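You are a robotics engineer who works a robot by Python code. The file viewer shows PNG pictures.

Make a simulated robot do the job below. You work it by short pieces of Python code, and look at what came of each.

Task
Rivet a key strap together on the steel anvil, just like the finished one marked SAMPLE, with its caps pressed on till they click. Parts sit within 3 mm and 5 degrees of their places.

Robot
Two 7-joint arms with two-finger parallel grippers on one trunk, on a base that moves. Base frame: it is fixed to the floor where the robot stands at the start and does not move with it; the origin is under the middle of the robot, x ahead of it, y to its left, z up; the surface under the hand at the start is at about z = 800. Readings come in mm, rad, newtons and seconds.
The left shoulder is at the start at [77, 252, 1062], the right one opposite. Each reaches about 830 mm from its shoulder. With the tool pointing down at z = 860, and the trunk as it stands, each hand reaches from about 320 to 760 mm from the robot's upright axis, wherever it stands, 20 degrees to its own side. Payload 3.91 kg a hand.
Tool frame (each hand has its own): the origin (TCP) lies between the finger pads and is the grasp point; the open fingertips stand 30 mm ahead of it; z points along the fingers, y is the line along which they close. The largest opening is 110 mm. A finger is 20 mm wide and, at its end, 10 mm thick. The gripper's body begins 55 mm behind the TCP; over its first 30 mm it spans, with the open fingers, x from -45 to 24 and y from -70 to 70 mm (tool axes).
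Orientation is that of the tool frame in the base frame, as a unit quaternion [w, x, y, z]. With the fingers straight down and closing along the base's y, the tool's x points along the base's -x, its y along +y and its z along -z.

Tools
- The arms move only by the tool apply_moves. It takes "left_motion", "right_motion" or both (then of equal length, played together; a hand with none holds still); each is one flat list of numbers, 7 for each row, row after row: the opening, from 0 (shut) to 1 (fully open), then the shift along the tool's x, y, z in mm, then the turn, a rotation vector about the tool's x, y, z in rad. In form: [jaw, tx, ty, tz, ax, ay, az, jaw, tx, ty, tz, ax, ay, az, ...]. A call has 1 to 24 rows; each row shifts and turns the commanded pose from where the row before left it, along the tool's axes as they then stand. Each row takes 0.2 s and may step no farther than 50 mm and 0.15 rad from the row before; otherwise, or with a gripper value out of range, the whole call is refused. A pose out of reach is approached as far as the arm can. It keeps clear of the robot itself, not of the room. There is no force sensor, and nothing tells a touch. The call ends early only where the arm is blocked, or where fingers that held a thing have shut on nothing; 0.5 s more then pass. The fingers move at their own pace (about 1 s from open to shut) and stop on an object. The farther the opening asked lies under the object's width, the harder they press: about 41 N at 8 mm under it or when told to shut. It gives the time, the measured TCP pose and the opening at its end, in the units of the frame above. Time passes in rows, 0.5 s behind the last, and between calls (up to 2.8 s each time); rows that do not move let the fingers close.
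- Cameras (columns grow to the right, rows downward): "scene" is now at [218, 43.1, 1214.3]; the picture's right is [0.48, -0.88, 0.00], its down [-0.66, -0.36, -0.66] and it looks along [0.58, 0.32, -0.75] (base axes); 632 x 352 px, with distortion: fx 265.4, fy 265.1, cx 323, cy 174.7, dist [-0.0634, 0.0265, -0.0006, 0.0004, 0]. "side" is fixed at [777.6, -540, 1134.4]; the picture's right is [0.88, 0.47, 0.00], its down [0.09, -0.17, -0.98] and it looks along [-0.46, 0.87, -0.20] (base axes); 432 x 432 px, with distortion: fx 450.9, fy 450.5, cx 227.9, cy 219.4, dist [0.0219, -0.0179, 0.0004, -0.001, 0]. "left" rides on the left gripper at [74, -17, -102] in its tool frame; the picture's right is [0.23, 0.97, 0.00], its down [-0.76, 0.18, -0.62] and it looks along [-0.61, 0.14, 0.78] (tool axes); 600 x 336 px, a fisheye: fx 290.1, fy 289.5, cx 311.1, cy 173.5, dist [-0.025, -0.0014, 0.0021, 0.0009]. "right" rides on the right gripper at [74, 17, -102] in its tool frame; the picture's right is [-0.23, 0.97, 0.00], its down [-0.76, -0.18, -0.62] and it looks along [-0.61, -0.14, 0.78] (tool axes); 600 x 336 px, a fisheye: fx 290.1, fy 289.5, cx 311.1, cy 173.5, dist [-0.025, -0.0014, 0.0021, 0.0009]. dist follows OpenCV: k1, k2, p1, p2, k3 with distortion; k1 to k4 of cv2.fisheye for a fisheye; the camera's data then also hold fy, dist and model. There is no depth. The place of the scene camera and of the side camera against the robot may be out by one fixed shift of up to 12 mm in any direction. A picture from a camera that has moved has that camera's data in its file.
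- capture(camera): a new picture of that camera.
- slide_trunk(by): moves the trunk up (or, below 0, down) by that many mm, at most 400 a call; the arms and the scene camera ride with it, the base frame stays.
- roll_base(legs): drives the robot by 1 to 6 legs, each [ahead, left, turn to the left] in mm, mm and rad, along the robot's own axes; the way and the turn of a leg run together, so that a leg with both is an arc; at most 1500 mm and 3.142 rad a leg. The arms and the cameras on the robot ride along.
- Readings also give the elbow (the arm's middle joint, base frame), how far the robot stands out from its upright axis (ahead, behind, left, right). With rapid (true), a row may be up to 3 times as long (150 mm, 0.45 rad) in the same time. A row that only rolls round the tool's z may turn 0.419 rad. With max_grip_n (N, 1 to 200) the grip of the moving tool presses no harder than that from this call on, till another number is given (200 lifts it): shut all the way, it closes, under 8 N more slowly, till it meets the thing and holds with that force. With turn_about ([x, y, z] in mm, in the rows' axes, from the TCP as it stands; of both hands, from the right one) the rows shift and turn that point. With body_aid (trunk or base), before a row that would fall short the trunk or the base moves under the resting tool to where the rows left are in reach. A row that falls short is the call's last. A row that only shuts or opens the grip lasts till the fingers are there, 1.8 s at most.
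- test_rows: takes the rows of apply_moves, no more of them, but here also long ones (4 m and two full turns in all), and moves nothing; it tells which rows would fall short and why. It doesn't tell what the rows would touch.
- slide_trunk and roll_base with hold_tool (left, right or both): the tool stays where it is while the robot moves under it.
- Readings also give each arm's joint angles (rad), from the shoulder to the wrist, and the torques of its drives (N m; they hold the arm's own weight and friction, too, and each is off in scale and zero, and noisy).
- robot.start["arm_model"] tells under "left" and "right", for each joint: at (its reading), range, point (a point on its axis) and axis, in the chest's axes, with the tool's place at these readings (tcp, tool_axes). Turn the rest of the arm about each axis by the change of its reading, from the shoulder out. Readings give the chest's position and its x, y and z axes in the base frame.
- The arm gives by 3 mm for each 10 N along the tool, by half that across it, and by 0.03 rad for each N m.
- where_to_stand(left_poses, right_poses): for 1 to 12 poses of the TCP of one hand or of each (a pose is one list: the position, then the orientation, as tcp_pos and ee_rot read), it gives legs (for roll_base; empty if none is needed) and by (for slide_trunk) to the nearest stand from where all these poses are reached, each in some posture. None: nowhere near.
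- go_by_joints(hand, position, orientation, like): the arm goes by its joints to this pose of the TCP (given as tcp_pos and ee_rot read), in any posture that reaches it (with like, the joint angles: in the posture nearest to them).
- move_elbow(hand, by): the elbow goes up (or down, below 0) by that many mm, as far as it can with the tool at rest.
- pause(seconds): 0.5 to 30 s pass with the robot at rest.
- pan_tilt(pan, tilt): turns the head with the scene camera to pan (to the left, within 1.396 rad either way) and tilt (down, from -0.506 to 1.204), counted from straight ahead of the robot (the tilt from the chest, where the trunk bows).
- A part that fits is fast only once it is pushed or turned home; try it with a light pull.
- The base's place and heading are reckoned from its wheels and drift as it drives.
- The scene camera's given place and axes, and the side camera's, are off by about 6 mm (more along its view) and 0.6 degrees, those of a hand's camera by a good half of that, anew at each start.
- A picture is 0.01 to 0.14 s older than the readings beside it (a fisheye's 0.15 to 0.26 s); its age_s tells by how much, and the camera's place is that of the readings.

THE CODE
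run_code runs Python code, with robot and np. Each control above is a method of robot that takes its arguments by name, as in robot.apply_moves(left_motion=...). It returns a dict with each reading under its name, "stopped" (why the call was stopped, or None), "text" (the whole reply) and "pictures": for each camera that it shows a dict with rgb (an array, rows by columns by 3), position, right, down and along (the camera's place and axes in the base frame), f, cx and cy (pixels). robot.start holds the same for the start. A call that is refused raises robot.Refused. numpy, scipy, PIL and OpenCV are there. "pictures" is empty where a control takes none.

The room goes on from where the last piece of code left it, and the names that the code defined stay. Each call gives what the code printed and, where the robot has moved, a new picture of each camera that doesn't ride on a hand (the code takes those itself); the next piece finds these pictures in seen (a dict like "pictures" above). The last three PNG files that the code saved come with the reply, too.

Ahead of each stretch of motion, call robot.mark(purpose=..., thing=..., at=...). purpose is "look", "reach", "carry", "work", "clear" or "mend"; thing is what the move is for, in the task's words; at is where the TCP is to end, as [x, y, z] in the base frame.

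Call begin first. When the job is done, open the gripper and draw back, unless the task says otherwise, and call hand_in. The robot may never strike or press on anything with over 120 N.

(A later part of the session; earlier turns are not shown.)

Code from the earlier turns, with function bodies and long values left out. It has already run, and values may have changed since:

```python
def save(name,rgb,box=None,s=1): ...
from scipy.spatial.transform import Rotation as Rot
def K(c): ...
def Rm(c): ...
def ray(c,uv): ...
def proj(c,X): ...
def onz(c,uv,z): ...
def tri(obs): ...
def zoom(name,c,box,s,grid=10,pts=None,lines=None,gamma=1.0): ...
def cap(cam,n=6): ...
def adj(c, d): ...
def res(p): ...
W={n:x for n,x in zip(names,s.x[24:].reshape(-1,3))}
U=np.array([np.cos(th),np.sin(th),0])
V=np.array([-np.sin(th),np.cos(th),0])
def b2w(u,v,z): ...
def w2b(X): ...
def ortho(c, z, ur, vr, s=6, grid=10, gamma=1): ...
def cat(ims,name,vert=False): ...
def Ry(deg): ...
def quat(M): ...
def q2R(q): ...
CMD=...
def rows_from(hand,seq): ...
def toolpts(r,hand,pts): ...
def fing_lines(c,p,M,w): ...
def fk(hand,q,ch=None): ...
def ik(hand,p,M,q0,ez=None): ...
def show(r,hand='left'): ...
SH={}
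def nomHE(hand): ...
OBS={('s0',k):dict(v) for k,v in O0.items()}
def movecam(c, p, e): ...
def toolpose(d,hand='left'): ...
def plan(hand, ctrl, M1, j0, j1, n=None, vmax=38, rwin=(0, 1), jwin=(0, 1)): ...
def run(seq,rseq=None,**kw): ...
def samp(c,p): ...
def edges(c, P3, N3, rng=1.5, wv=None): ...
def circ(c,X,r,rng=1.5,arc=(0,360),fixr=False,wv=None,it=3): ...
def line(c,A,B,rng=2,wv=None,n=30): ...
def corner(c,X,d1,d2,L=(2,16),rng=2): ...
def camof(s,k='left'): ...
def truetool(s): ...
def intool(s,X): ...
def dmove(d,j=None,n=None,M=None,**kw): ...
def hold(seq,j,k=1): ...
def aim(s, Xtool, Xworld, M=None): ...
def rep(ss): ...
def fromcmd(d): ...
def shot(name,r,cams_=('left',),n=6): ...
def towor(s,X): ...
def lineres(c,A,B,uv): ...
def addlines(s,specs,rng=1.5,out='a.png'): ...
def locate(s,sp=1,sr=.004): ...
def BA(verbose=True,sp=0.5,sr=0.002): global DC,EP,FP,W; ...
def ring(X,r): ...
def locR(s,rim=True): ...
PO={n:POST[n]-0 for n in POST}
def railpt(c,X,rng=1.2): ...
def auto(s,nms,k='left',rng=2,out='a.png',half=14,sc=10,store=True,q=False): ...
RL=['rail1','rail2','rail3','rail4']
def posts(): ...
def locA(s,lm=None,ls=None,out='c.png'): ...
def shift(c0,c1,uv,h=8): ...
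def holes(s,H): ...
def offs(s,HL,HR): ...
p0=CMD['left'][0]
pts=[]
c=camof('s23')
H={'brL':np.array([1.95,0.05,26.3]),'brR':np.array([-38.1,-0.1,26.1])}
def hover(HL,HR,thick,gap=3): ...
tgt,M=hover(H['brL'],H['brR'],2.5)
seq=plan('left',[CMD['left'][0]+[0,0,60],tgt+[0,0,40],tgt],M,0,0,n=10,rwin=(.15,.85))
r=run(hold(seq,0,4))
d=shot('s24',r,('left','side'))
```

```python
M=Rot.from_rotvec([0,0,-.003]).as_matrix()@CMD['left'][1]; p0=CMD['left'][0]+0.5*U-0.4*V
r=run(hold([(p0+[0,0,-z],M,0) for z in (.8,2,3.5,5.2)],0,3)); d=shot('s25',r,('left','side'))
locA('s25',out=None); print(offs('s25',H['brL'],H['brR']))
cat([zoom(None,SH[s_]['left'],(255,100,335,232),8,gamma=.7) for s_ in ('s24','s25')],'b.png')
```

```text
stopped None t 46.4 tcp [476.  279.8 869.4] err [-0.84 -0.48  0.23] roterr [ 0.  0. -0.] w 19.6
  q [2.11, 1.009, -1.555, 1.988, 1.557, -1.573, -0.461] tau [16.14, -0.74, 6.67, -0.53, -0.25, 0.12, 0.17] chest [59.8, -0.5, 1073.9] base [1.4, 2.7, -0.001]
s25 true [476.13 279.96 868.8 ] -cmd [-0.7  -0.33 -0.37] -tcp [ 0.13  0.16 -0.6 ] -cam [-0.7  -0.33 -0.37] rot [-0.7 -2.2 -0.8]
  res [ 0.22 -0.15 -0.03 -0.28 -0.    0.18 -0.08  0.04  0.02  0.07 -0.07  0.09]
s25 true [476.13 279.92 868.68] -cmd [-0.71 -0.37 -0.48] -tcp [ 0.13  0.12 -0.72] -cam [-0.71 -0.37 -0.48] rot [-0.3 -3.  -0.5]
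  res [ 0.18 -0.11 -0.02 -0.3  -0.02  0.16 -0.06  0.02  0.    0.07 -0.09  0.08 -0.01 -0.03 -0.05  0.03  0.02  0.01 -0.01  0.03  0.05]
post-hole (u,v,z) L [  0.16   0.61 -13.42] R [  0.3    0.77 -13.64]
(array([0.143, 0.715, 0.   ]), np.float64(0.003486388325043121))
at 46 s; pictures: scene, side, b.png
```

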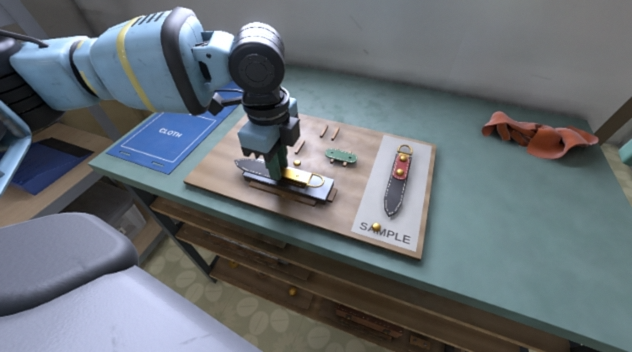

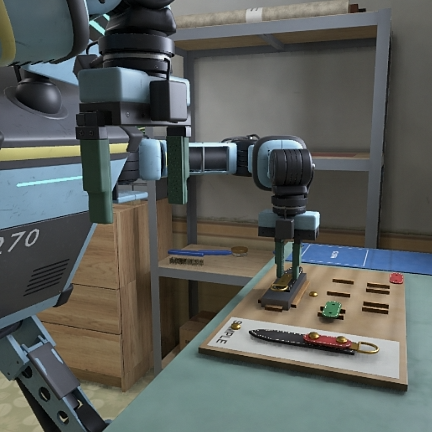

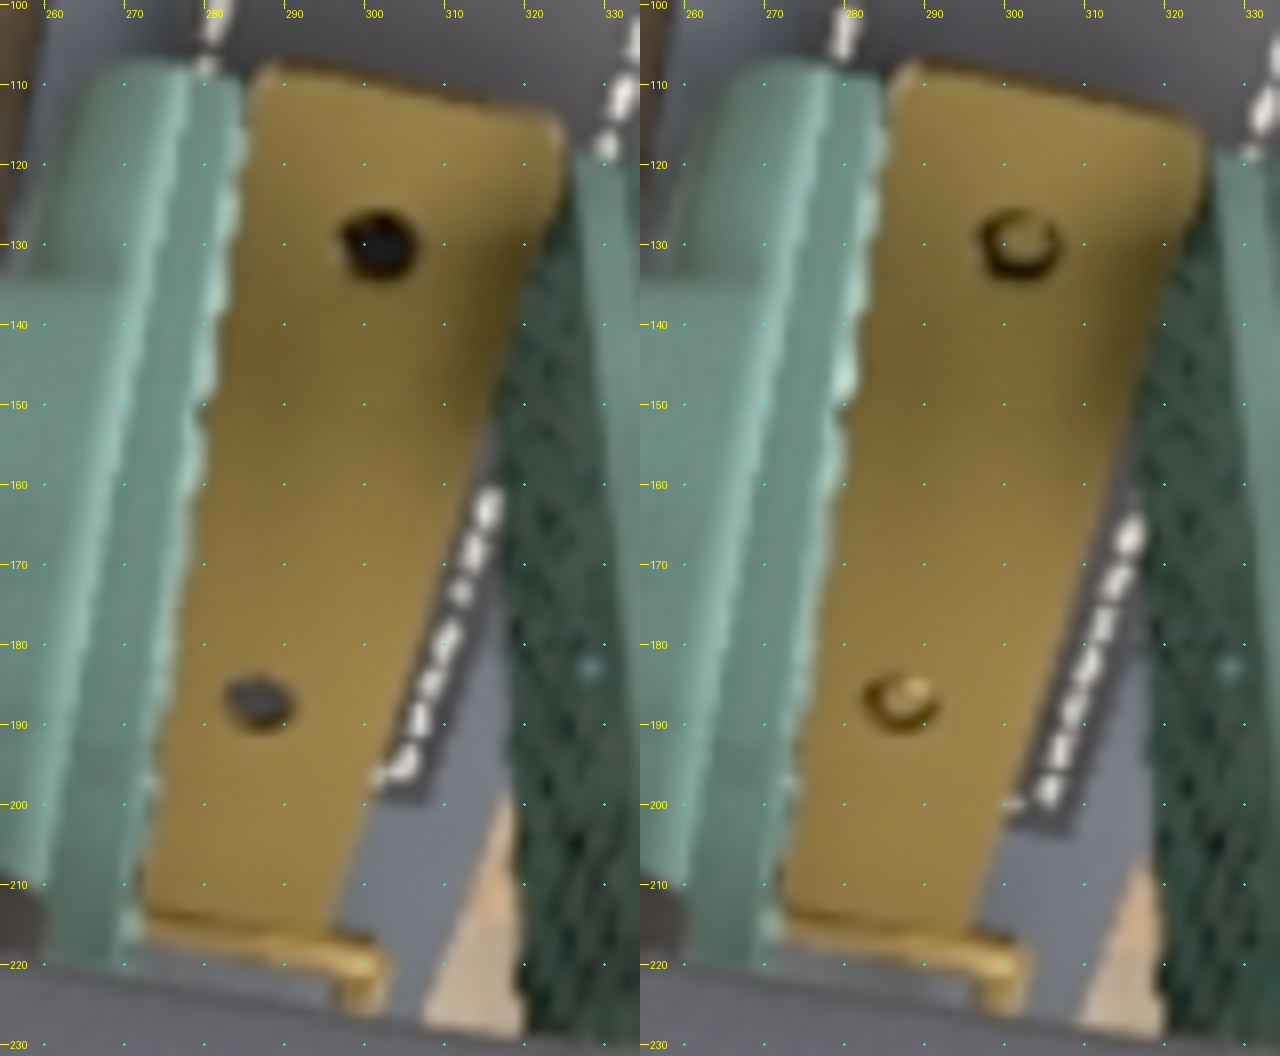

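```python
M=CMD['left'][1]; p0=CMD['left'][0]+0.2*U+0.4*V
r=run(hold([(p0+[0,0,-z],M,0) for z in (1.5,3.2,4.2)],0,2)); d=shot('s26',r,('left',))
locA('s26',out=None); print(offs('s26',H['brL'],H['brR']))
if towor('s26',H['brL'])[2]-W['recL'][2]<10.3:
    robot.mark(purpose='clear',thing='brass ring plate',at=[float(x) for x in CMD['left'][0]])
    r=run(hold([],40/110)); d=shot('s27',r,('left','side','scene')); locA('s27',out=None)
    pl,pr=posts(); c=camof('s27')
    cat([zoom(None,SH['s26']['left'],(255,100,335,232),8,gamma=.7),zoom(None,c,(255,100,335,232),8,gamma=.7,lines=[proj(c,ring(p+[0,0,h],rr)) for p in (pl,pr) for h,rr in ((13.5,1.5),)])],'b.png')
    zoom('c.png',d['side'],(250,255,330,315),16,gamma=.7)
    zoom('a.png',d['scene'],(225,135,345,215),12)
```

```text
stopped None t 47.5 tcp [475.5 279.7 866.3] err [-1.49 -1.01  1.33] roterr [ 0.  0. -0.] w 19.6
  q [2.103, 1.011, -1.557, 1.988, 1.55, -1.566, -0.461] tau [15.52, 0.37, 6.34, -0.25, -0.33, 0.19, 0.12] chest [59.8, -0.5, 1073.9] base [1.4, 2.7, -0.001]
s26 true [476.54 279.4  865.21] -cmd [-0.45 -1.31  0.24] -tcp [ 1.04 -0.3  -1.09] -cam [-0.45 -1.31  0.24] rot [ 3.  -1.   1.7]
  res [ 0.04 -0.03 -0.02  0.14 -0.07 -0.03  0.05 -0.3   0.01  0.01 -0.01  0.12]
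s26 true [476.34 279.64 865.22] -cmd [-0.64 -1.06  0.25] -tcp [ 0.84 -0.06 -1.08] -cam [-0.64 -1.06  0.25] rot [ 1.9 -2.3  0.4]
  res [ 0.17 -0.08  0.11  0.01 -0.04  0.07 -0.01 -0.11 -0.04  0.04 -0.03  0.13 -0.01 -0.04 -0.07 -0.01 -0.02 -0.03 -0.01  0.03  0.05]
post-hole (u,v,z) L [ 0.    0.85 -9.95] R [  0.11   1.01 -10.09]
(array([-0.066,  0.929,  0.   ]), np.float64(0.0026061474155424217))
stopped None t 48.1 tcp [475.5 279.7 866.2] err [-1.49 -1.01  1.23] roterr [ 0.  0. -0.] w 40.5
  q [2.103, 1.011, -1.557, 1.988, 1.55, -1.566, -0.463] tau [16.27, 0.2, 6.59, -0.46, -0.28, 0.06, 0.19] chest [59.8, -0.5, 1073.9] base [1.4, 2.7, -0.001]
s27 true [476.21 279.89 865.45] -cmd [-0.78 -0.82  0.48] -tcp [ 0.71  0.19 -0.75] -cam [-0.78 -0.82  0.48] rot [ 1.1 -0.4 -1. ]
  res [-0.09  0.02  0.07  0.08 -0.05 -0.02 -0.07 -0.06  0.04 -0.05  0.08  0.03]
s27 true [476.21 279.98 865.05] -cmd [-0.78 -0.73  0.08] -tcp [ 0.71  0.28 -1.15] -cam [-0.78 -0.73  0.08] rot [ 0.2 -3.4 -1.1]
  res [-0.24  0.07  0.09 -0.06 -0.15  0.12 -0.05 -0.09  0.01 -0.07  0.03  0.03 -0.01 -0.01 -0.01  0.01  0.02  0.03 -0.11  0.09  0.26]
at 48 s; pictures: scene, side, b.png, c.png, a.png
```

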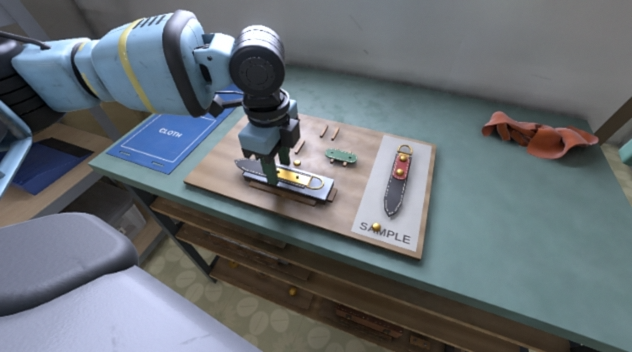

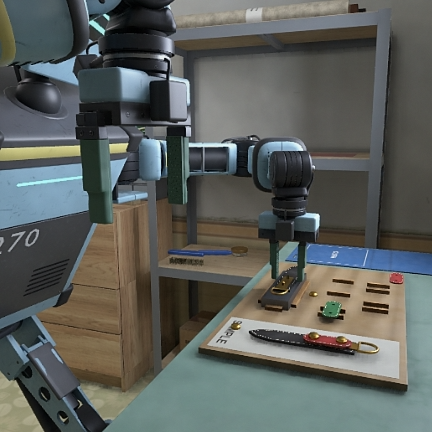

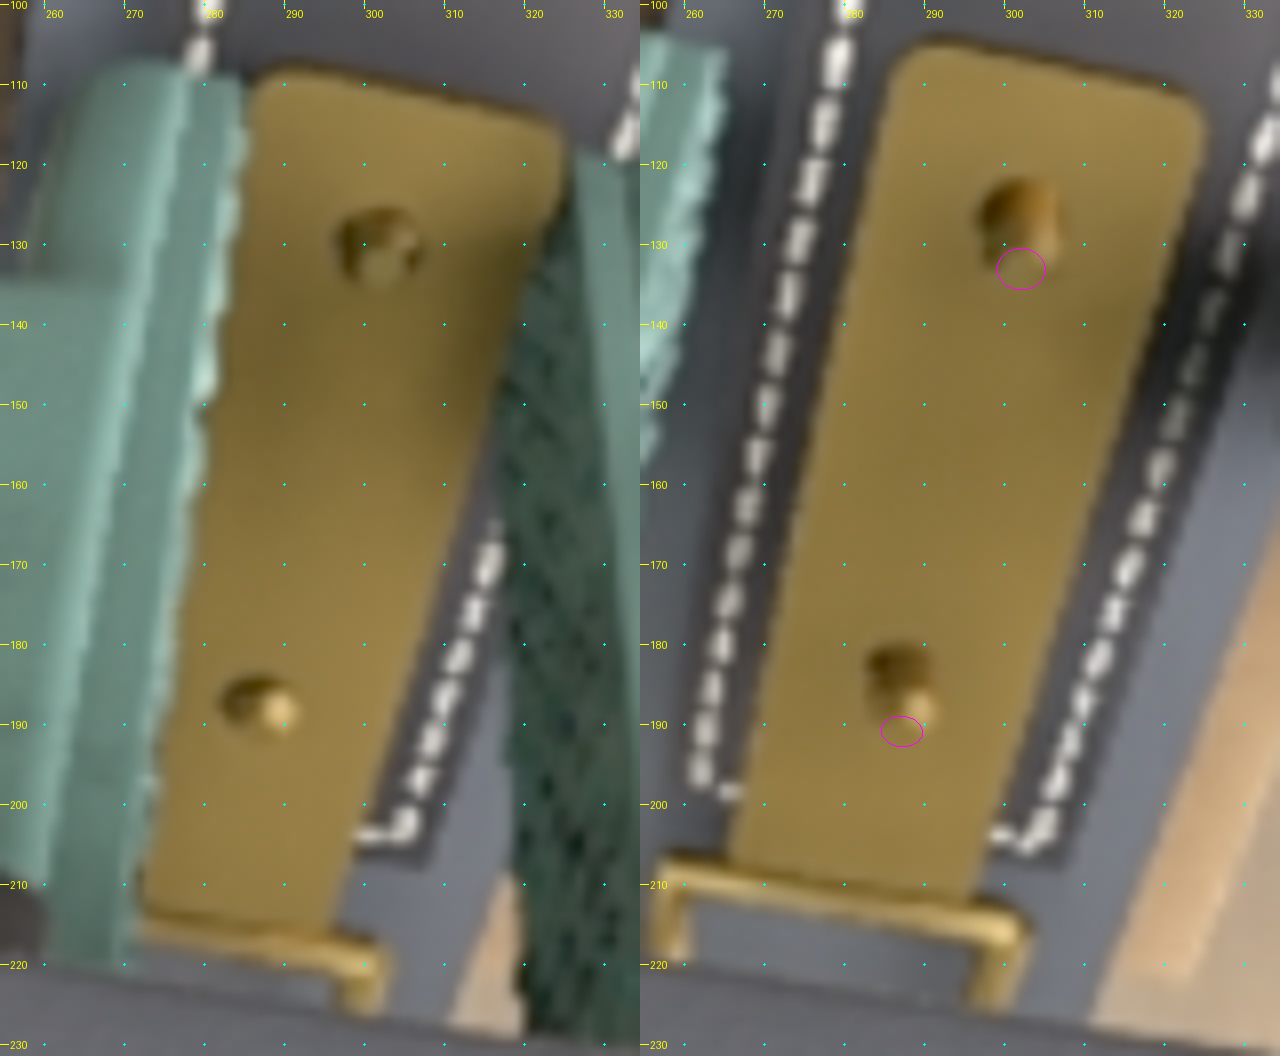

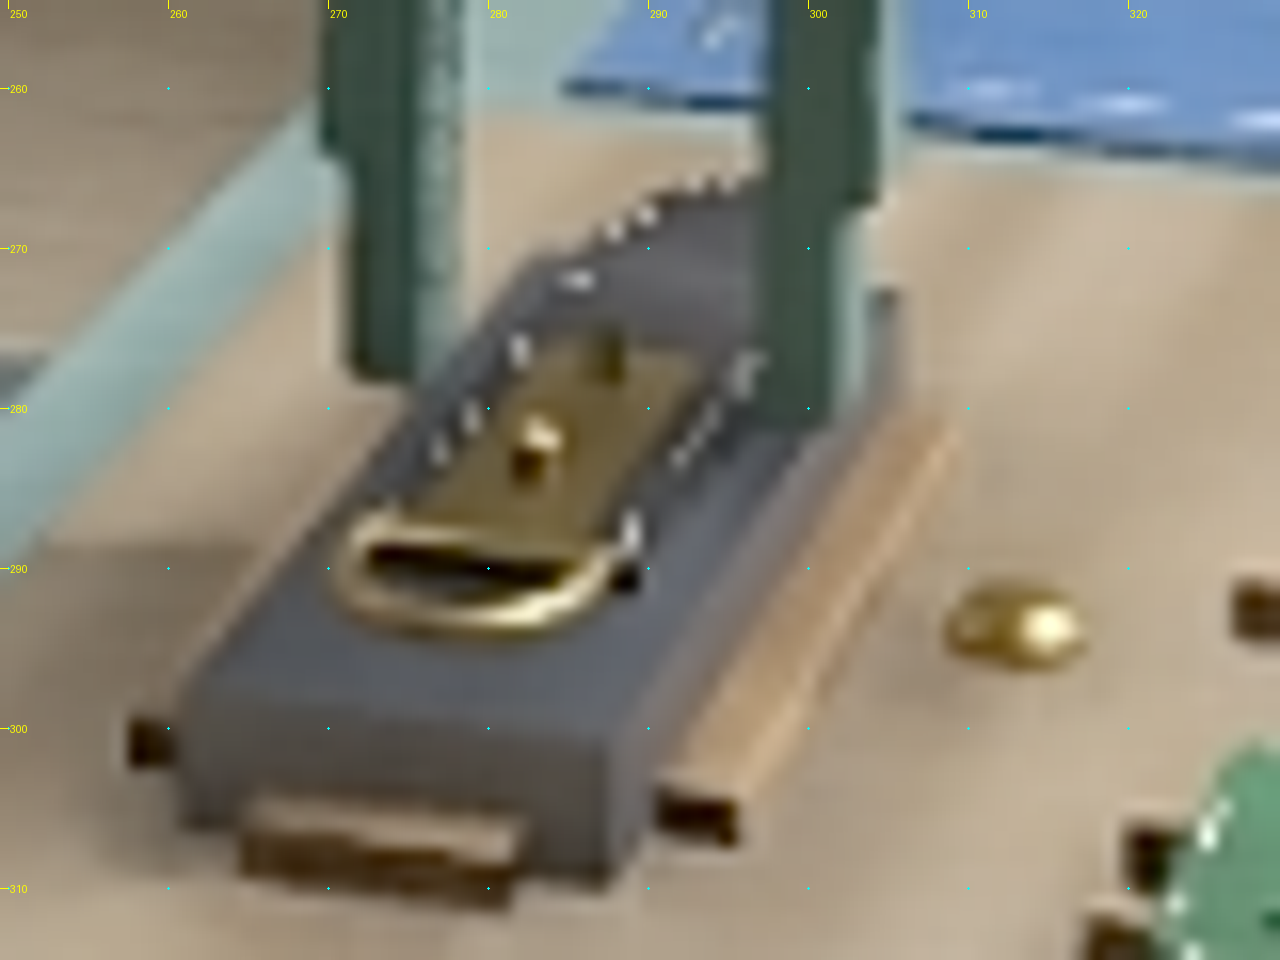

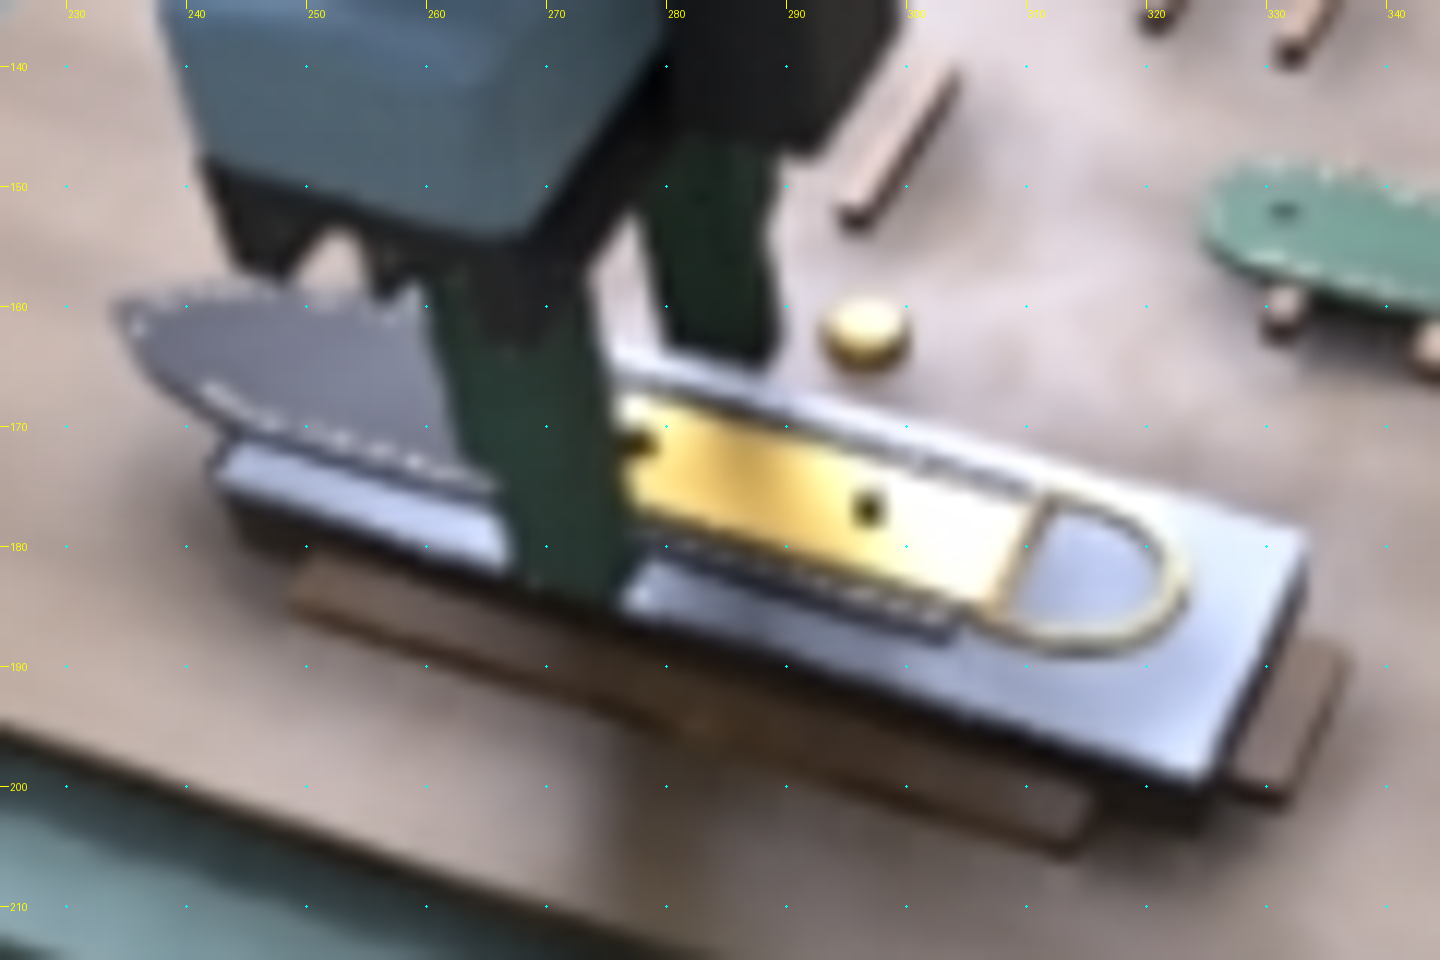

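```python
for n in PO: PO[n]=PO[n]-0.1*V
db=W['redL']-W['redR']; yb=np.degrees(np.arctan2(db[1],db[0]))-180; M=Ry(yb); tgt=(W['redL']+W['redR'])/2; tgt[2]=843.2; print(yb,tgt)
robot.mark(purpose='reach',thing='red tab',at=[float(x) for x in tgt])
seq=plan('left',[CMD['left'][0]+[0,0,65],tgt+[0,0,70],tgt],M,40/110,40/110,n=12,rwin=(.15,.85))
print([ w2b(q[0]).round().tolist() for q in seq]); t=robot.test_rows(left_motion=rows_from('left',seq))['text']; print(t)
if 'every row' in t:
    r=run(hold(seq,40/110,3)); d=shot('s28',r,('left','side'))
    zoom('a.png',d['left'],(0,0,600,336),3,grid=20)
    auto('s28',['redL','redR','aFL','aNL'],rng=2,out='c.png'); locate('s28')
    for n in ('redL','redR'): print(intool('s28',W[n]))
    zoom('b.png',d['side'],(365,250,430,300),14,gamma=.7)
```

```text
-83.19033042748278 [660.014 453.477 843.2  ]
[[2.0, 18.0, 872.0], [12.0, 26.0, 888.0], [35.0, 43.0, 900.0], [60.0, 61.0, 905.0], [85.0, 79.0, 906.0], [111.0, 97.0, 904.0], [136.0, 115.0, 899.0], [160.0, 133.0, 891.0], [183.0, 150.0, 879.0], [199.0, 161.0, 862.0], [204.0, 165.0, 848.0], [205.0, 165.0, 843.0]]
every row is in reach
stopped None t 51.3 tcp [659.5 453.6 843.2] err [-0.51  0.12  0.  ] roterr [-0.002  0.001  0.003] w 40.5
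  q [2.061, 0.693, -1.515, 0.75, 1.527, -1.539, -1.393] tau [21.54, 1.23, 3.63, -0.04, -0.35, 0.08, 0.22] chest [59.8, -0.5, 1073.6] base [1.4, 2.7, -0.001]
s28 redL [311.22  99.37] d [ 0.91 -0.85] r 2.79 med 0.05
s28 redR [294.13 162.78] d [ 0.7  -0.66] r 2.77 med 0.08
s28 aFL [ 59.45 196.44] d [ 0.09 -0.9 ] 
s28 aNL [ 24.33 183.18] d [0.79 0.47] 
s28 true [659.2  454.26 843.2 ] -cmd [-0.81  0.78 -0.  ] -tcp [-0.3   0.66 -0.  ] -cam [-0.81  0.78 -0.  ] rot [-0.1  0.   3.5]
  res [-0.01 -0.15 -0.01  0.19  0.11 -0.48 -0.07  0.28]
[19.123  0.782 28.347]
[-20.874   0.642  28.347]
at 51 s; pictures: scene, side, a.png, c.png, b.png
```

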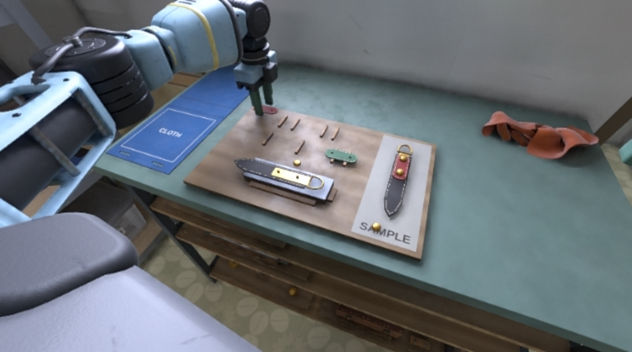

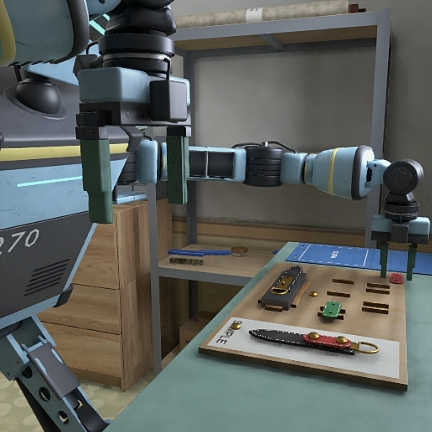

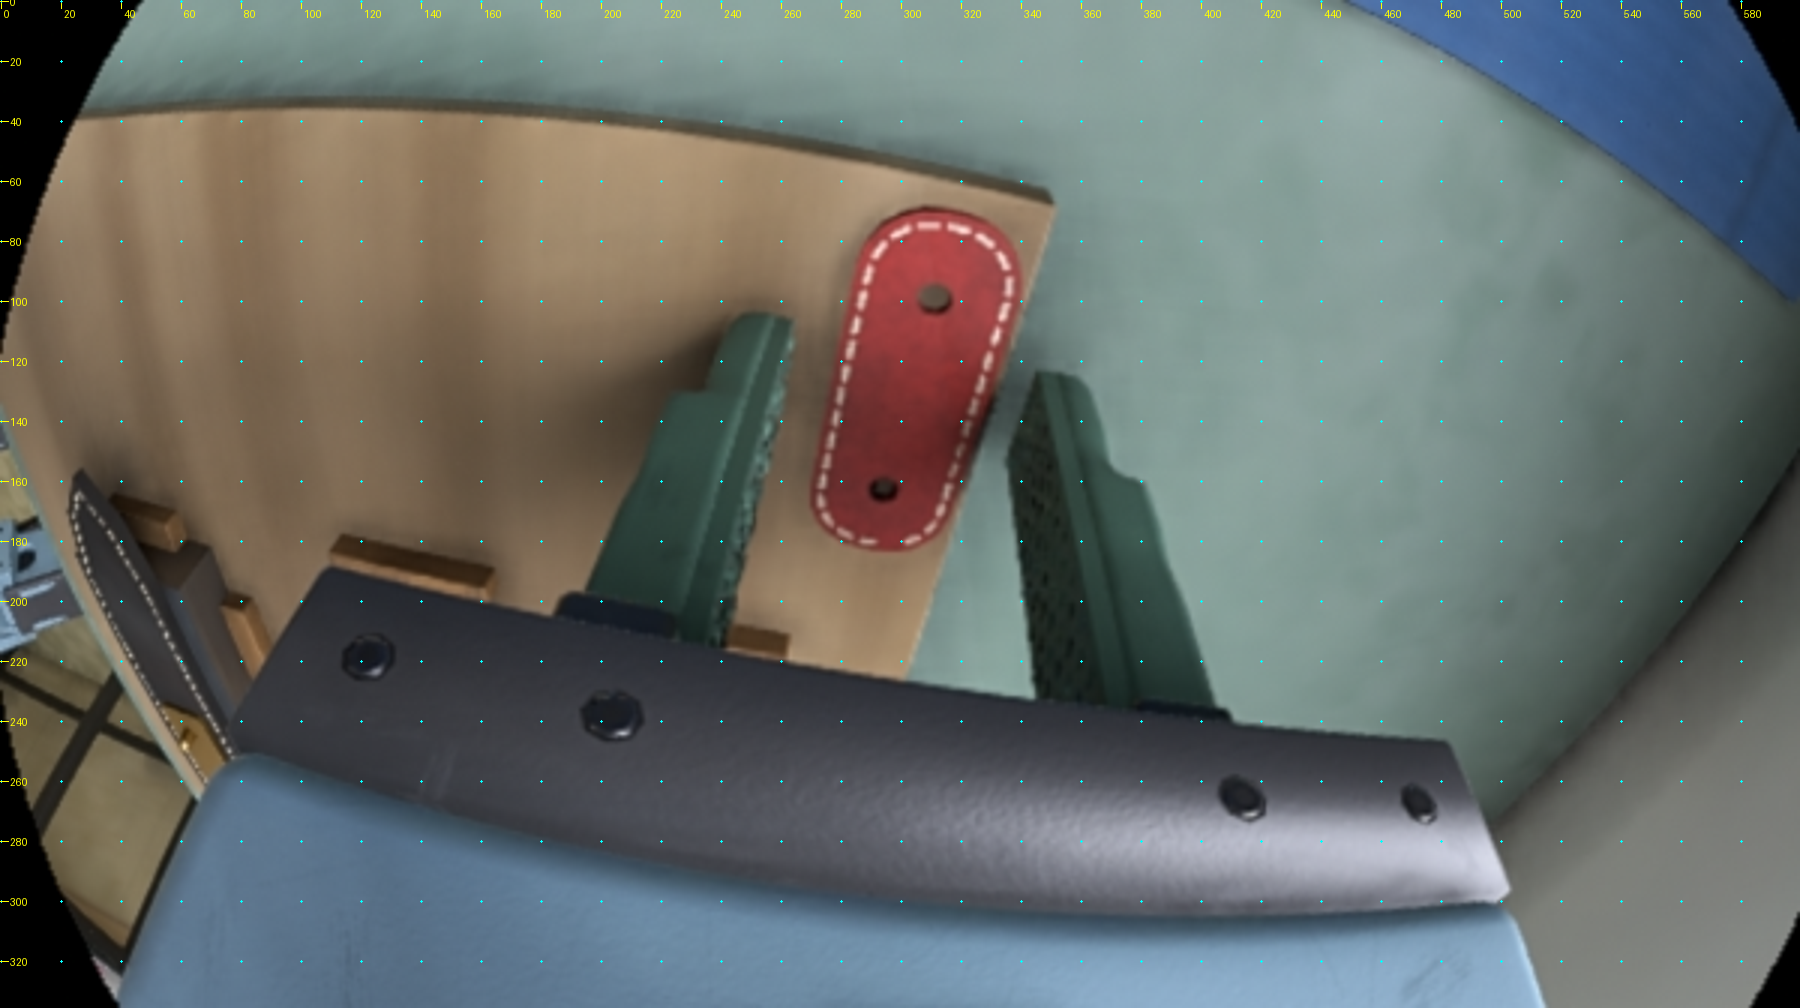

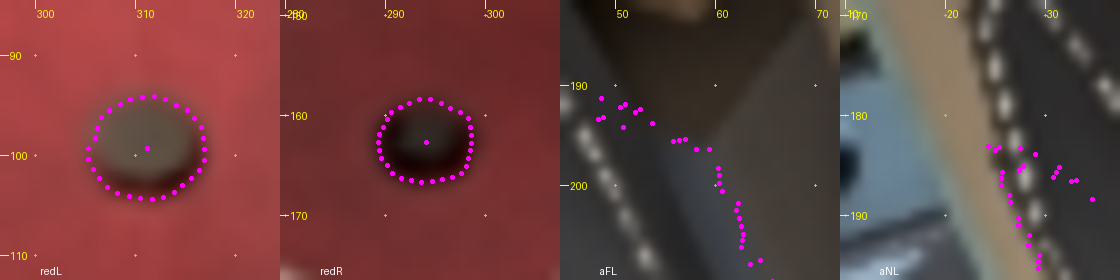

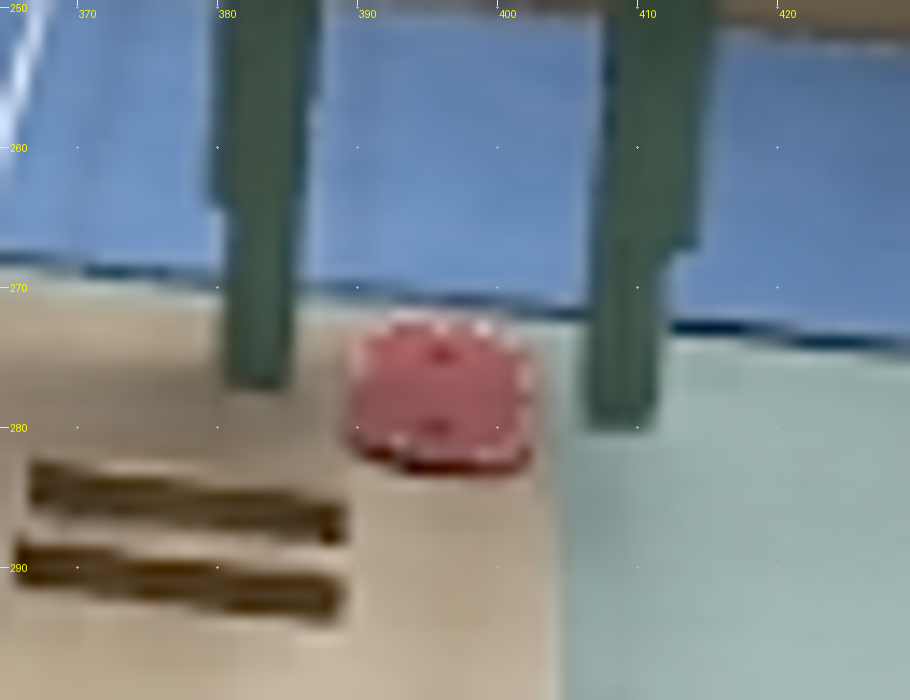

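```python
for n in ('aFL','aNL'): OBS[('s28','left')].pop(n)
locate('s28'); c=camof('s28'); W['bFL']=onz(c,(351.3,67.8),W['bNL'][2]); print(w2b(W['bFL']))
M=CMD['left'][1]; p0=CMD['left'][0]
r=run(hold([(p0+M@np.array([0,.5,.8]),M,33/110),(p0+M@np.array([0,.6,1.8]),M,29.5/110)],0),max_grip_n=30); d=shot('s29',r,('left','side'))
ims=[]
for s_ in ('s28','s29'):
    ims.append(auto(s_,['redL','redR'],rng=2,out=None)); locate(s_); ims.append(auto(s_,['bFL'],rng=1.2,out=None)); addlines(s_,[('bFL','bNL',.03,.7),('bFL','bFR',.01,.06)],out=None,rng=1.2); locate(s_)
cat(ims,'c.png')
c=camof('s29'); H={n:intool('s29',onz(c,OBS[('s29','left')][n],W[n][2])) for n in ('redL','redR')}; print(H)
zoom('a.png',c,(220,50,380,200),7,gamma=.8)
zoom('b.png',d['side'],(365,250,430,300),14,gamma=.7)
```

```text
s28 true [659.15 454.44 843.51] -cmd [-0.87  0.97  0.31] -tcp [-0.35  0.84  0.31] -cam [-0.87  0.97  0.31] rot [-0.9  0.2  2.6]
  res [-0.06 -0.09  0.06  0.09]
[220.121 204.744 810.787]
stopped None t 52.5 tcp [660.8 453.6 842.3] err [0.19 0.05 0.9 ] roterr [-0.001 -0.002  0.003] w 25.9
  q [2.059, 0.689, -1.513, 0.742, 1.525, -1.536, -1.396] tau [21.68, 1.11, 3.79, -0.25, -0.27, 0.06, 0.19] chest [59.9, -0.5, 1073.6] base [1.4, 2.7, -0.001]
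s28 redL [311.22  99.37] d [ 0.04 -0.04] r 2.80 med 0.05
s28 redR [294.13 162.78] d [-0.05  0.05] r 2.78 med 0.08
s28 true [659.15 454.44 843.51] -cmd [-0.87  0.97  0.31] -tcp [-0.35  0.84  0.31] -cam [-0.87  0.97  0.31] rot [-0.9  0.2  2.6]
  res [-0.06 -0.09  0.06  0.09]
s28 bFL [351.93  68.3 ] d [ 0.39 -0.12] 
s28 true [659.   454.73 843.84] -cmd [-1.01  1.25  0.64] -tcp [-0.5   1.13  0.64] -cam [-1.01  1.25  0.64] rot [-2.3 -0.9  3.7]
  res [ 0.02  0.17  0.1   0.08 -0.63 -0.11 -0.06 -0.05 -0.03 -1.06  0.08  1.07]
s29 redL [309.83 100.57] d [ 0.82 -0.86] r 2.79 med 0.05
s29 redR [293.22 164.72] d [ 0.89 -0.75] r 2.73 med 0.06
s29 true [659.75 454.44 841.52] -cmd [-0.86  0.89  0.12] -tcp [-1.05  0.84 -0.78] -cam [-0.86  0.89  0.12] rot [-0.3  0.2 -1.3]
  res [ 0.04 -0.04 -0.06  0.03]
s29 bFL [350.79  69.37] d [ 0.35 -0.38] 
s29 true [659.58 454.98 842.28] -cmd [-1.03  1.43  0.88] -tcp [-1.22  1.38 -0.02] -cam [-1.03  1.43  0.88] rot [-0.7  0.7  2.6]
  res [ 0.14  0.4  -0.14 -0.01 -0.4  -0.14 -0.12 -0.03  0.03 -0.13  0.1   0.39]
{'redL': array([18.665,  0.202, 27.423]), 'redR': array([-21.521,   0.294,  27.443])}
at 53 s; pictures: scene, side, c.png, a.png, b.png
```

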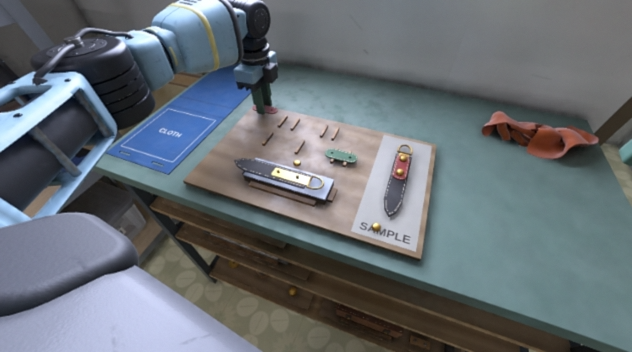

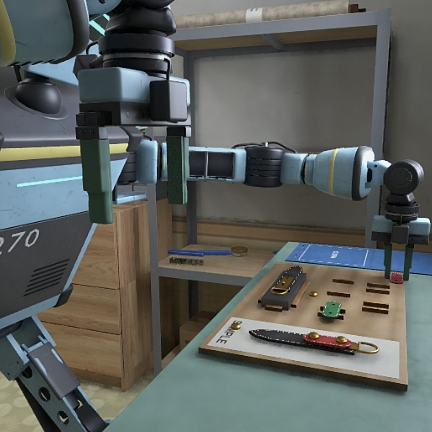

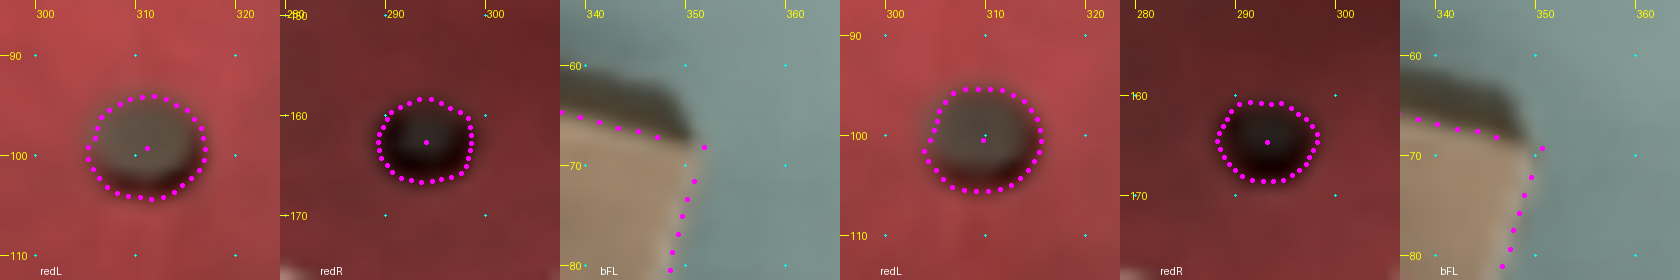

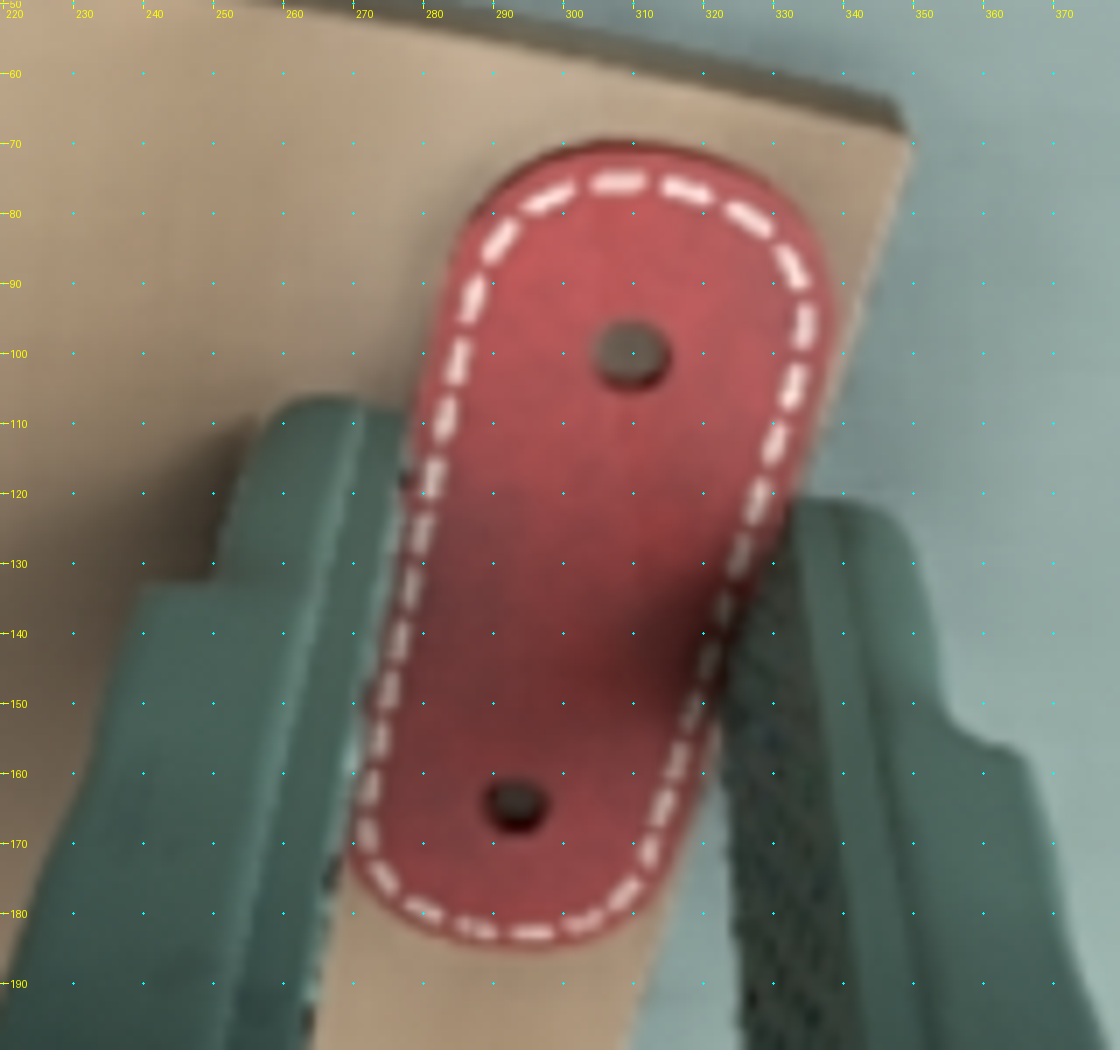

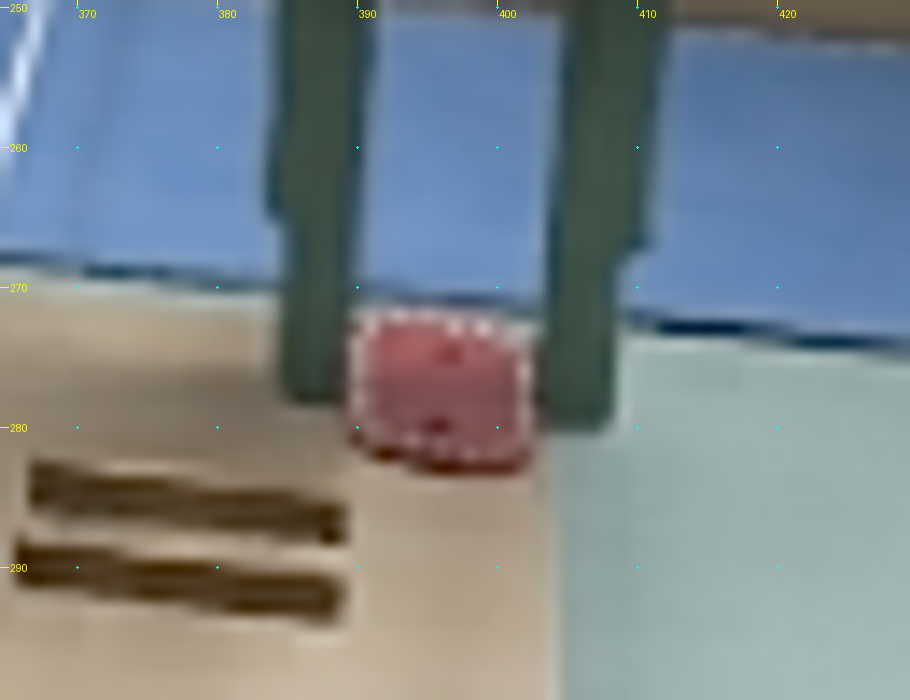

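```python
def tooluv(s,uv,z):
    c=camof(s); p,M=truetool(s); o=M.T@(c['position']-p); dd=M.T@ray(c,uv); return o+dd*(z-o[2])/dd[2]
H={n:tooluv('s29',OBS[('s29','left')][n],27.0) for n in ('redL','redR')}; print(H)
tgt,M=hover(H['redL'],H['redR'],3.8)
robot.mark(purpose='carry',thing='red tab',at=[float(x) for x in tgt-[0,0,9]])
seq=plan('left',[CMD['left'][0]+[0,0,65],tgt+[0,0,40],tgt],M,0,0,n=12,rwin=(.15,.85))
r=run(hold(seq,0,4)); d=shot('s30',r,('left','side'))
LM=['gL','rail1','rail3','rail4']
AS=[('aNL','aNR',.12,.38),('aFL','aFR',.12,.38),('bNL','bNR',.24,.55)]
locA('s30'); H30=holes('s30',H); print(offs('s30',H['redL'],H['redR']))
zoom('a.png',d['left'],(0,0,600,336),3,grid=20)
for uv in [(296,79),(326,81),(283,180),(303,180)]: print(uv,shift(SH['s29']['left'],SH['s30']['left'],uv,4))
cat([zoom(None,SH[s_]['left'],(255,60,350,200),8,gamma=.7) for s_ in ('s29','s30')],'b.png')
```

```text
{'redL': array([18.85 ,  0.156, 27.   ]), 'redR': array([-21.188,   0.246,  27.   ])}
-82.62094577500804 [478.359 263.734 876.469] [-0.01   0.073] [ 0.01  -0.073]
stopped None t 55.8 tcp [479.1 262.6 876.2] err [ 0.74 -1.13 -0.27] roterr [ 0.003 -0.003  0.004] w 25.9
  q [2.117, 0.965, -1.536, 1.984, 1.567, -1.593, -0.421] tau [16.06, 0.05, 6.14, -0.87, -0.32, 0.03, 0.19] chest [59.8, 0.6, 1072.0] base [1.4, 2.7, -0.001]
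s30 true [478.56 263.26 876.86] -cmd [ 0.2  -0.47  0.39] -tcp [-0.54  0.66  0.66] -cam [ 0.2  -0.47  0.39] rot [ 0.7 -1.8  3.4]
  res [ 0.11 -0.03 -0.14  0.04  0.03  0.    0.02 -0.  ]
s30 true [478.52 263.11 876.54] -cmd [ 0.16 -0.62  0.07] -tcp [-0.58  0.51  0.34] -cam [ 0.16 -0.62  0.07] rot [ 0.9 -3.8  4.1]
  res [ 0.08 -0.02 -0.09  0.04  0.04  0.02  0.01 -0.02  0.02  0.   -0.01 -0.03 -0.02 -0.   -0.01  0.01  0.02]
redL [18.872  0.098 27.   ] was [18.85   0.156 27.   ] [309.724 100.501] r 2.77 med 0.04
redR [-21.195   0.154  27.   ] was [-21.188   0.246  27.   ] [293.056 164.701] r 2.85 med 0.09
post-hole (u,v,z) L [ -0.11   0.55 -20.58] R [ -0.27   0.7  -20.56]
(array([-0.268,  0.593,  0.   ]), np.float64(-0.004076356841257239))
(296, 79) (array([-0.21,  0.1 ], dtype=float32), 0.95)
(326, 81) (array([-0.02,  0.08], dtype=float32), 0.98)
(283, 180) (array([-0.16,  0.16], dtype=float32), 0.92)
(303, 180) (array([-0.01,  0.16], dtype=float32), 0.93)
at 56 s; pictures: scene, side, c.png, a.png, b.png
```

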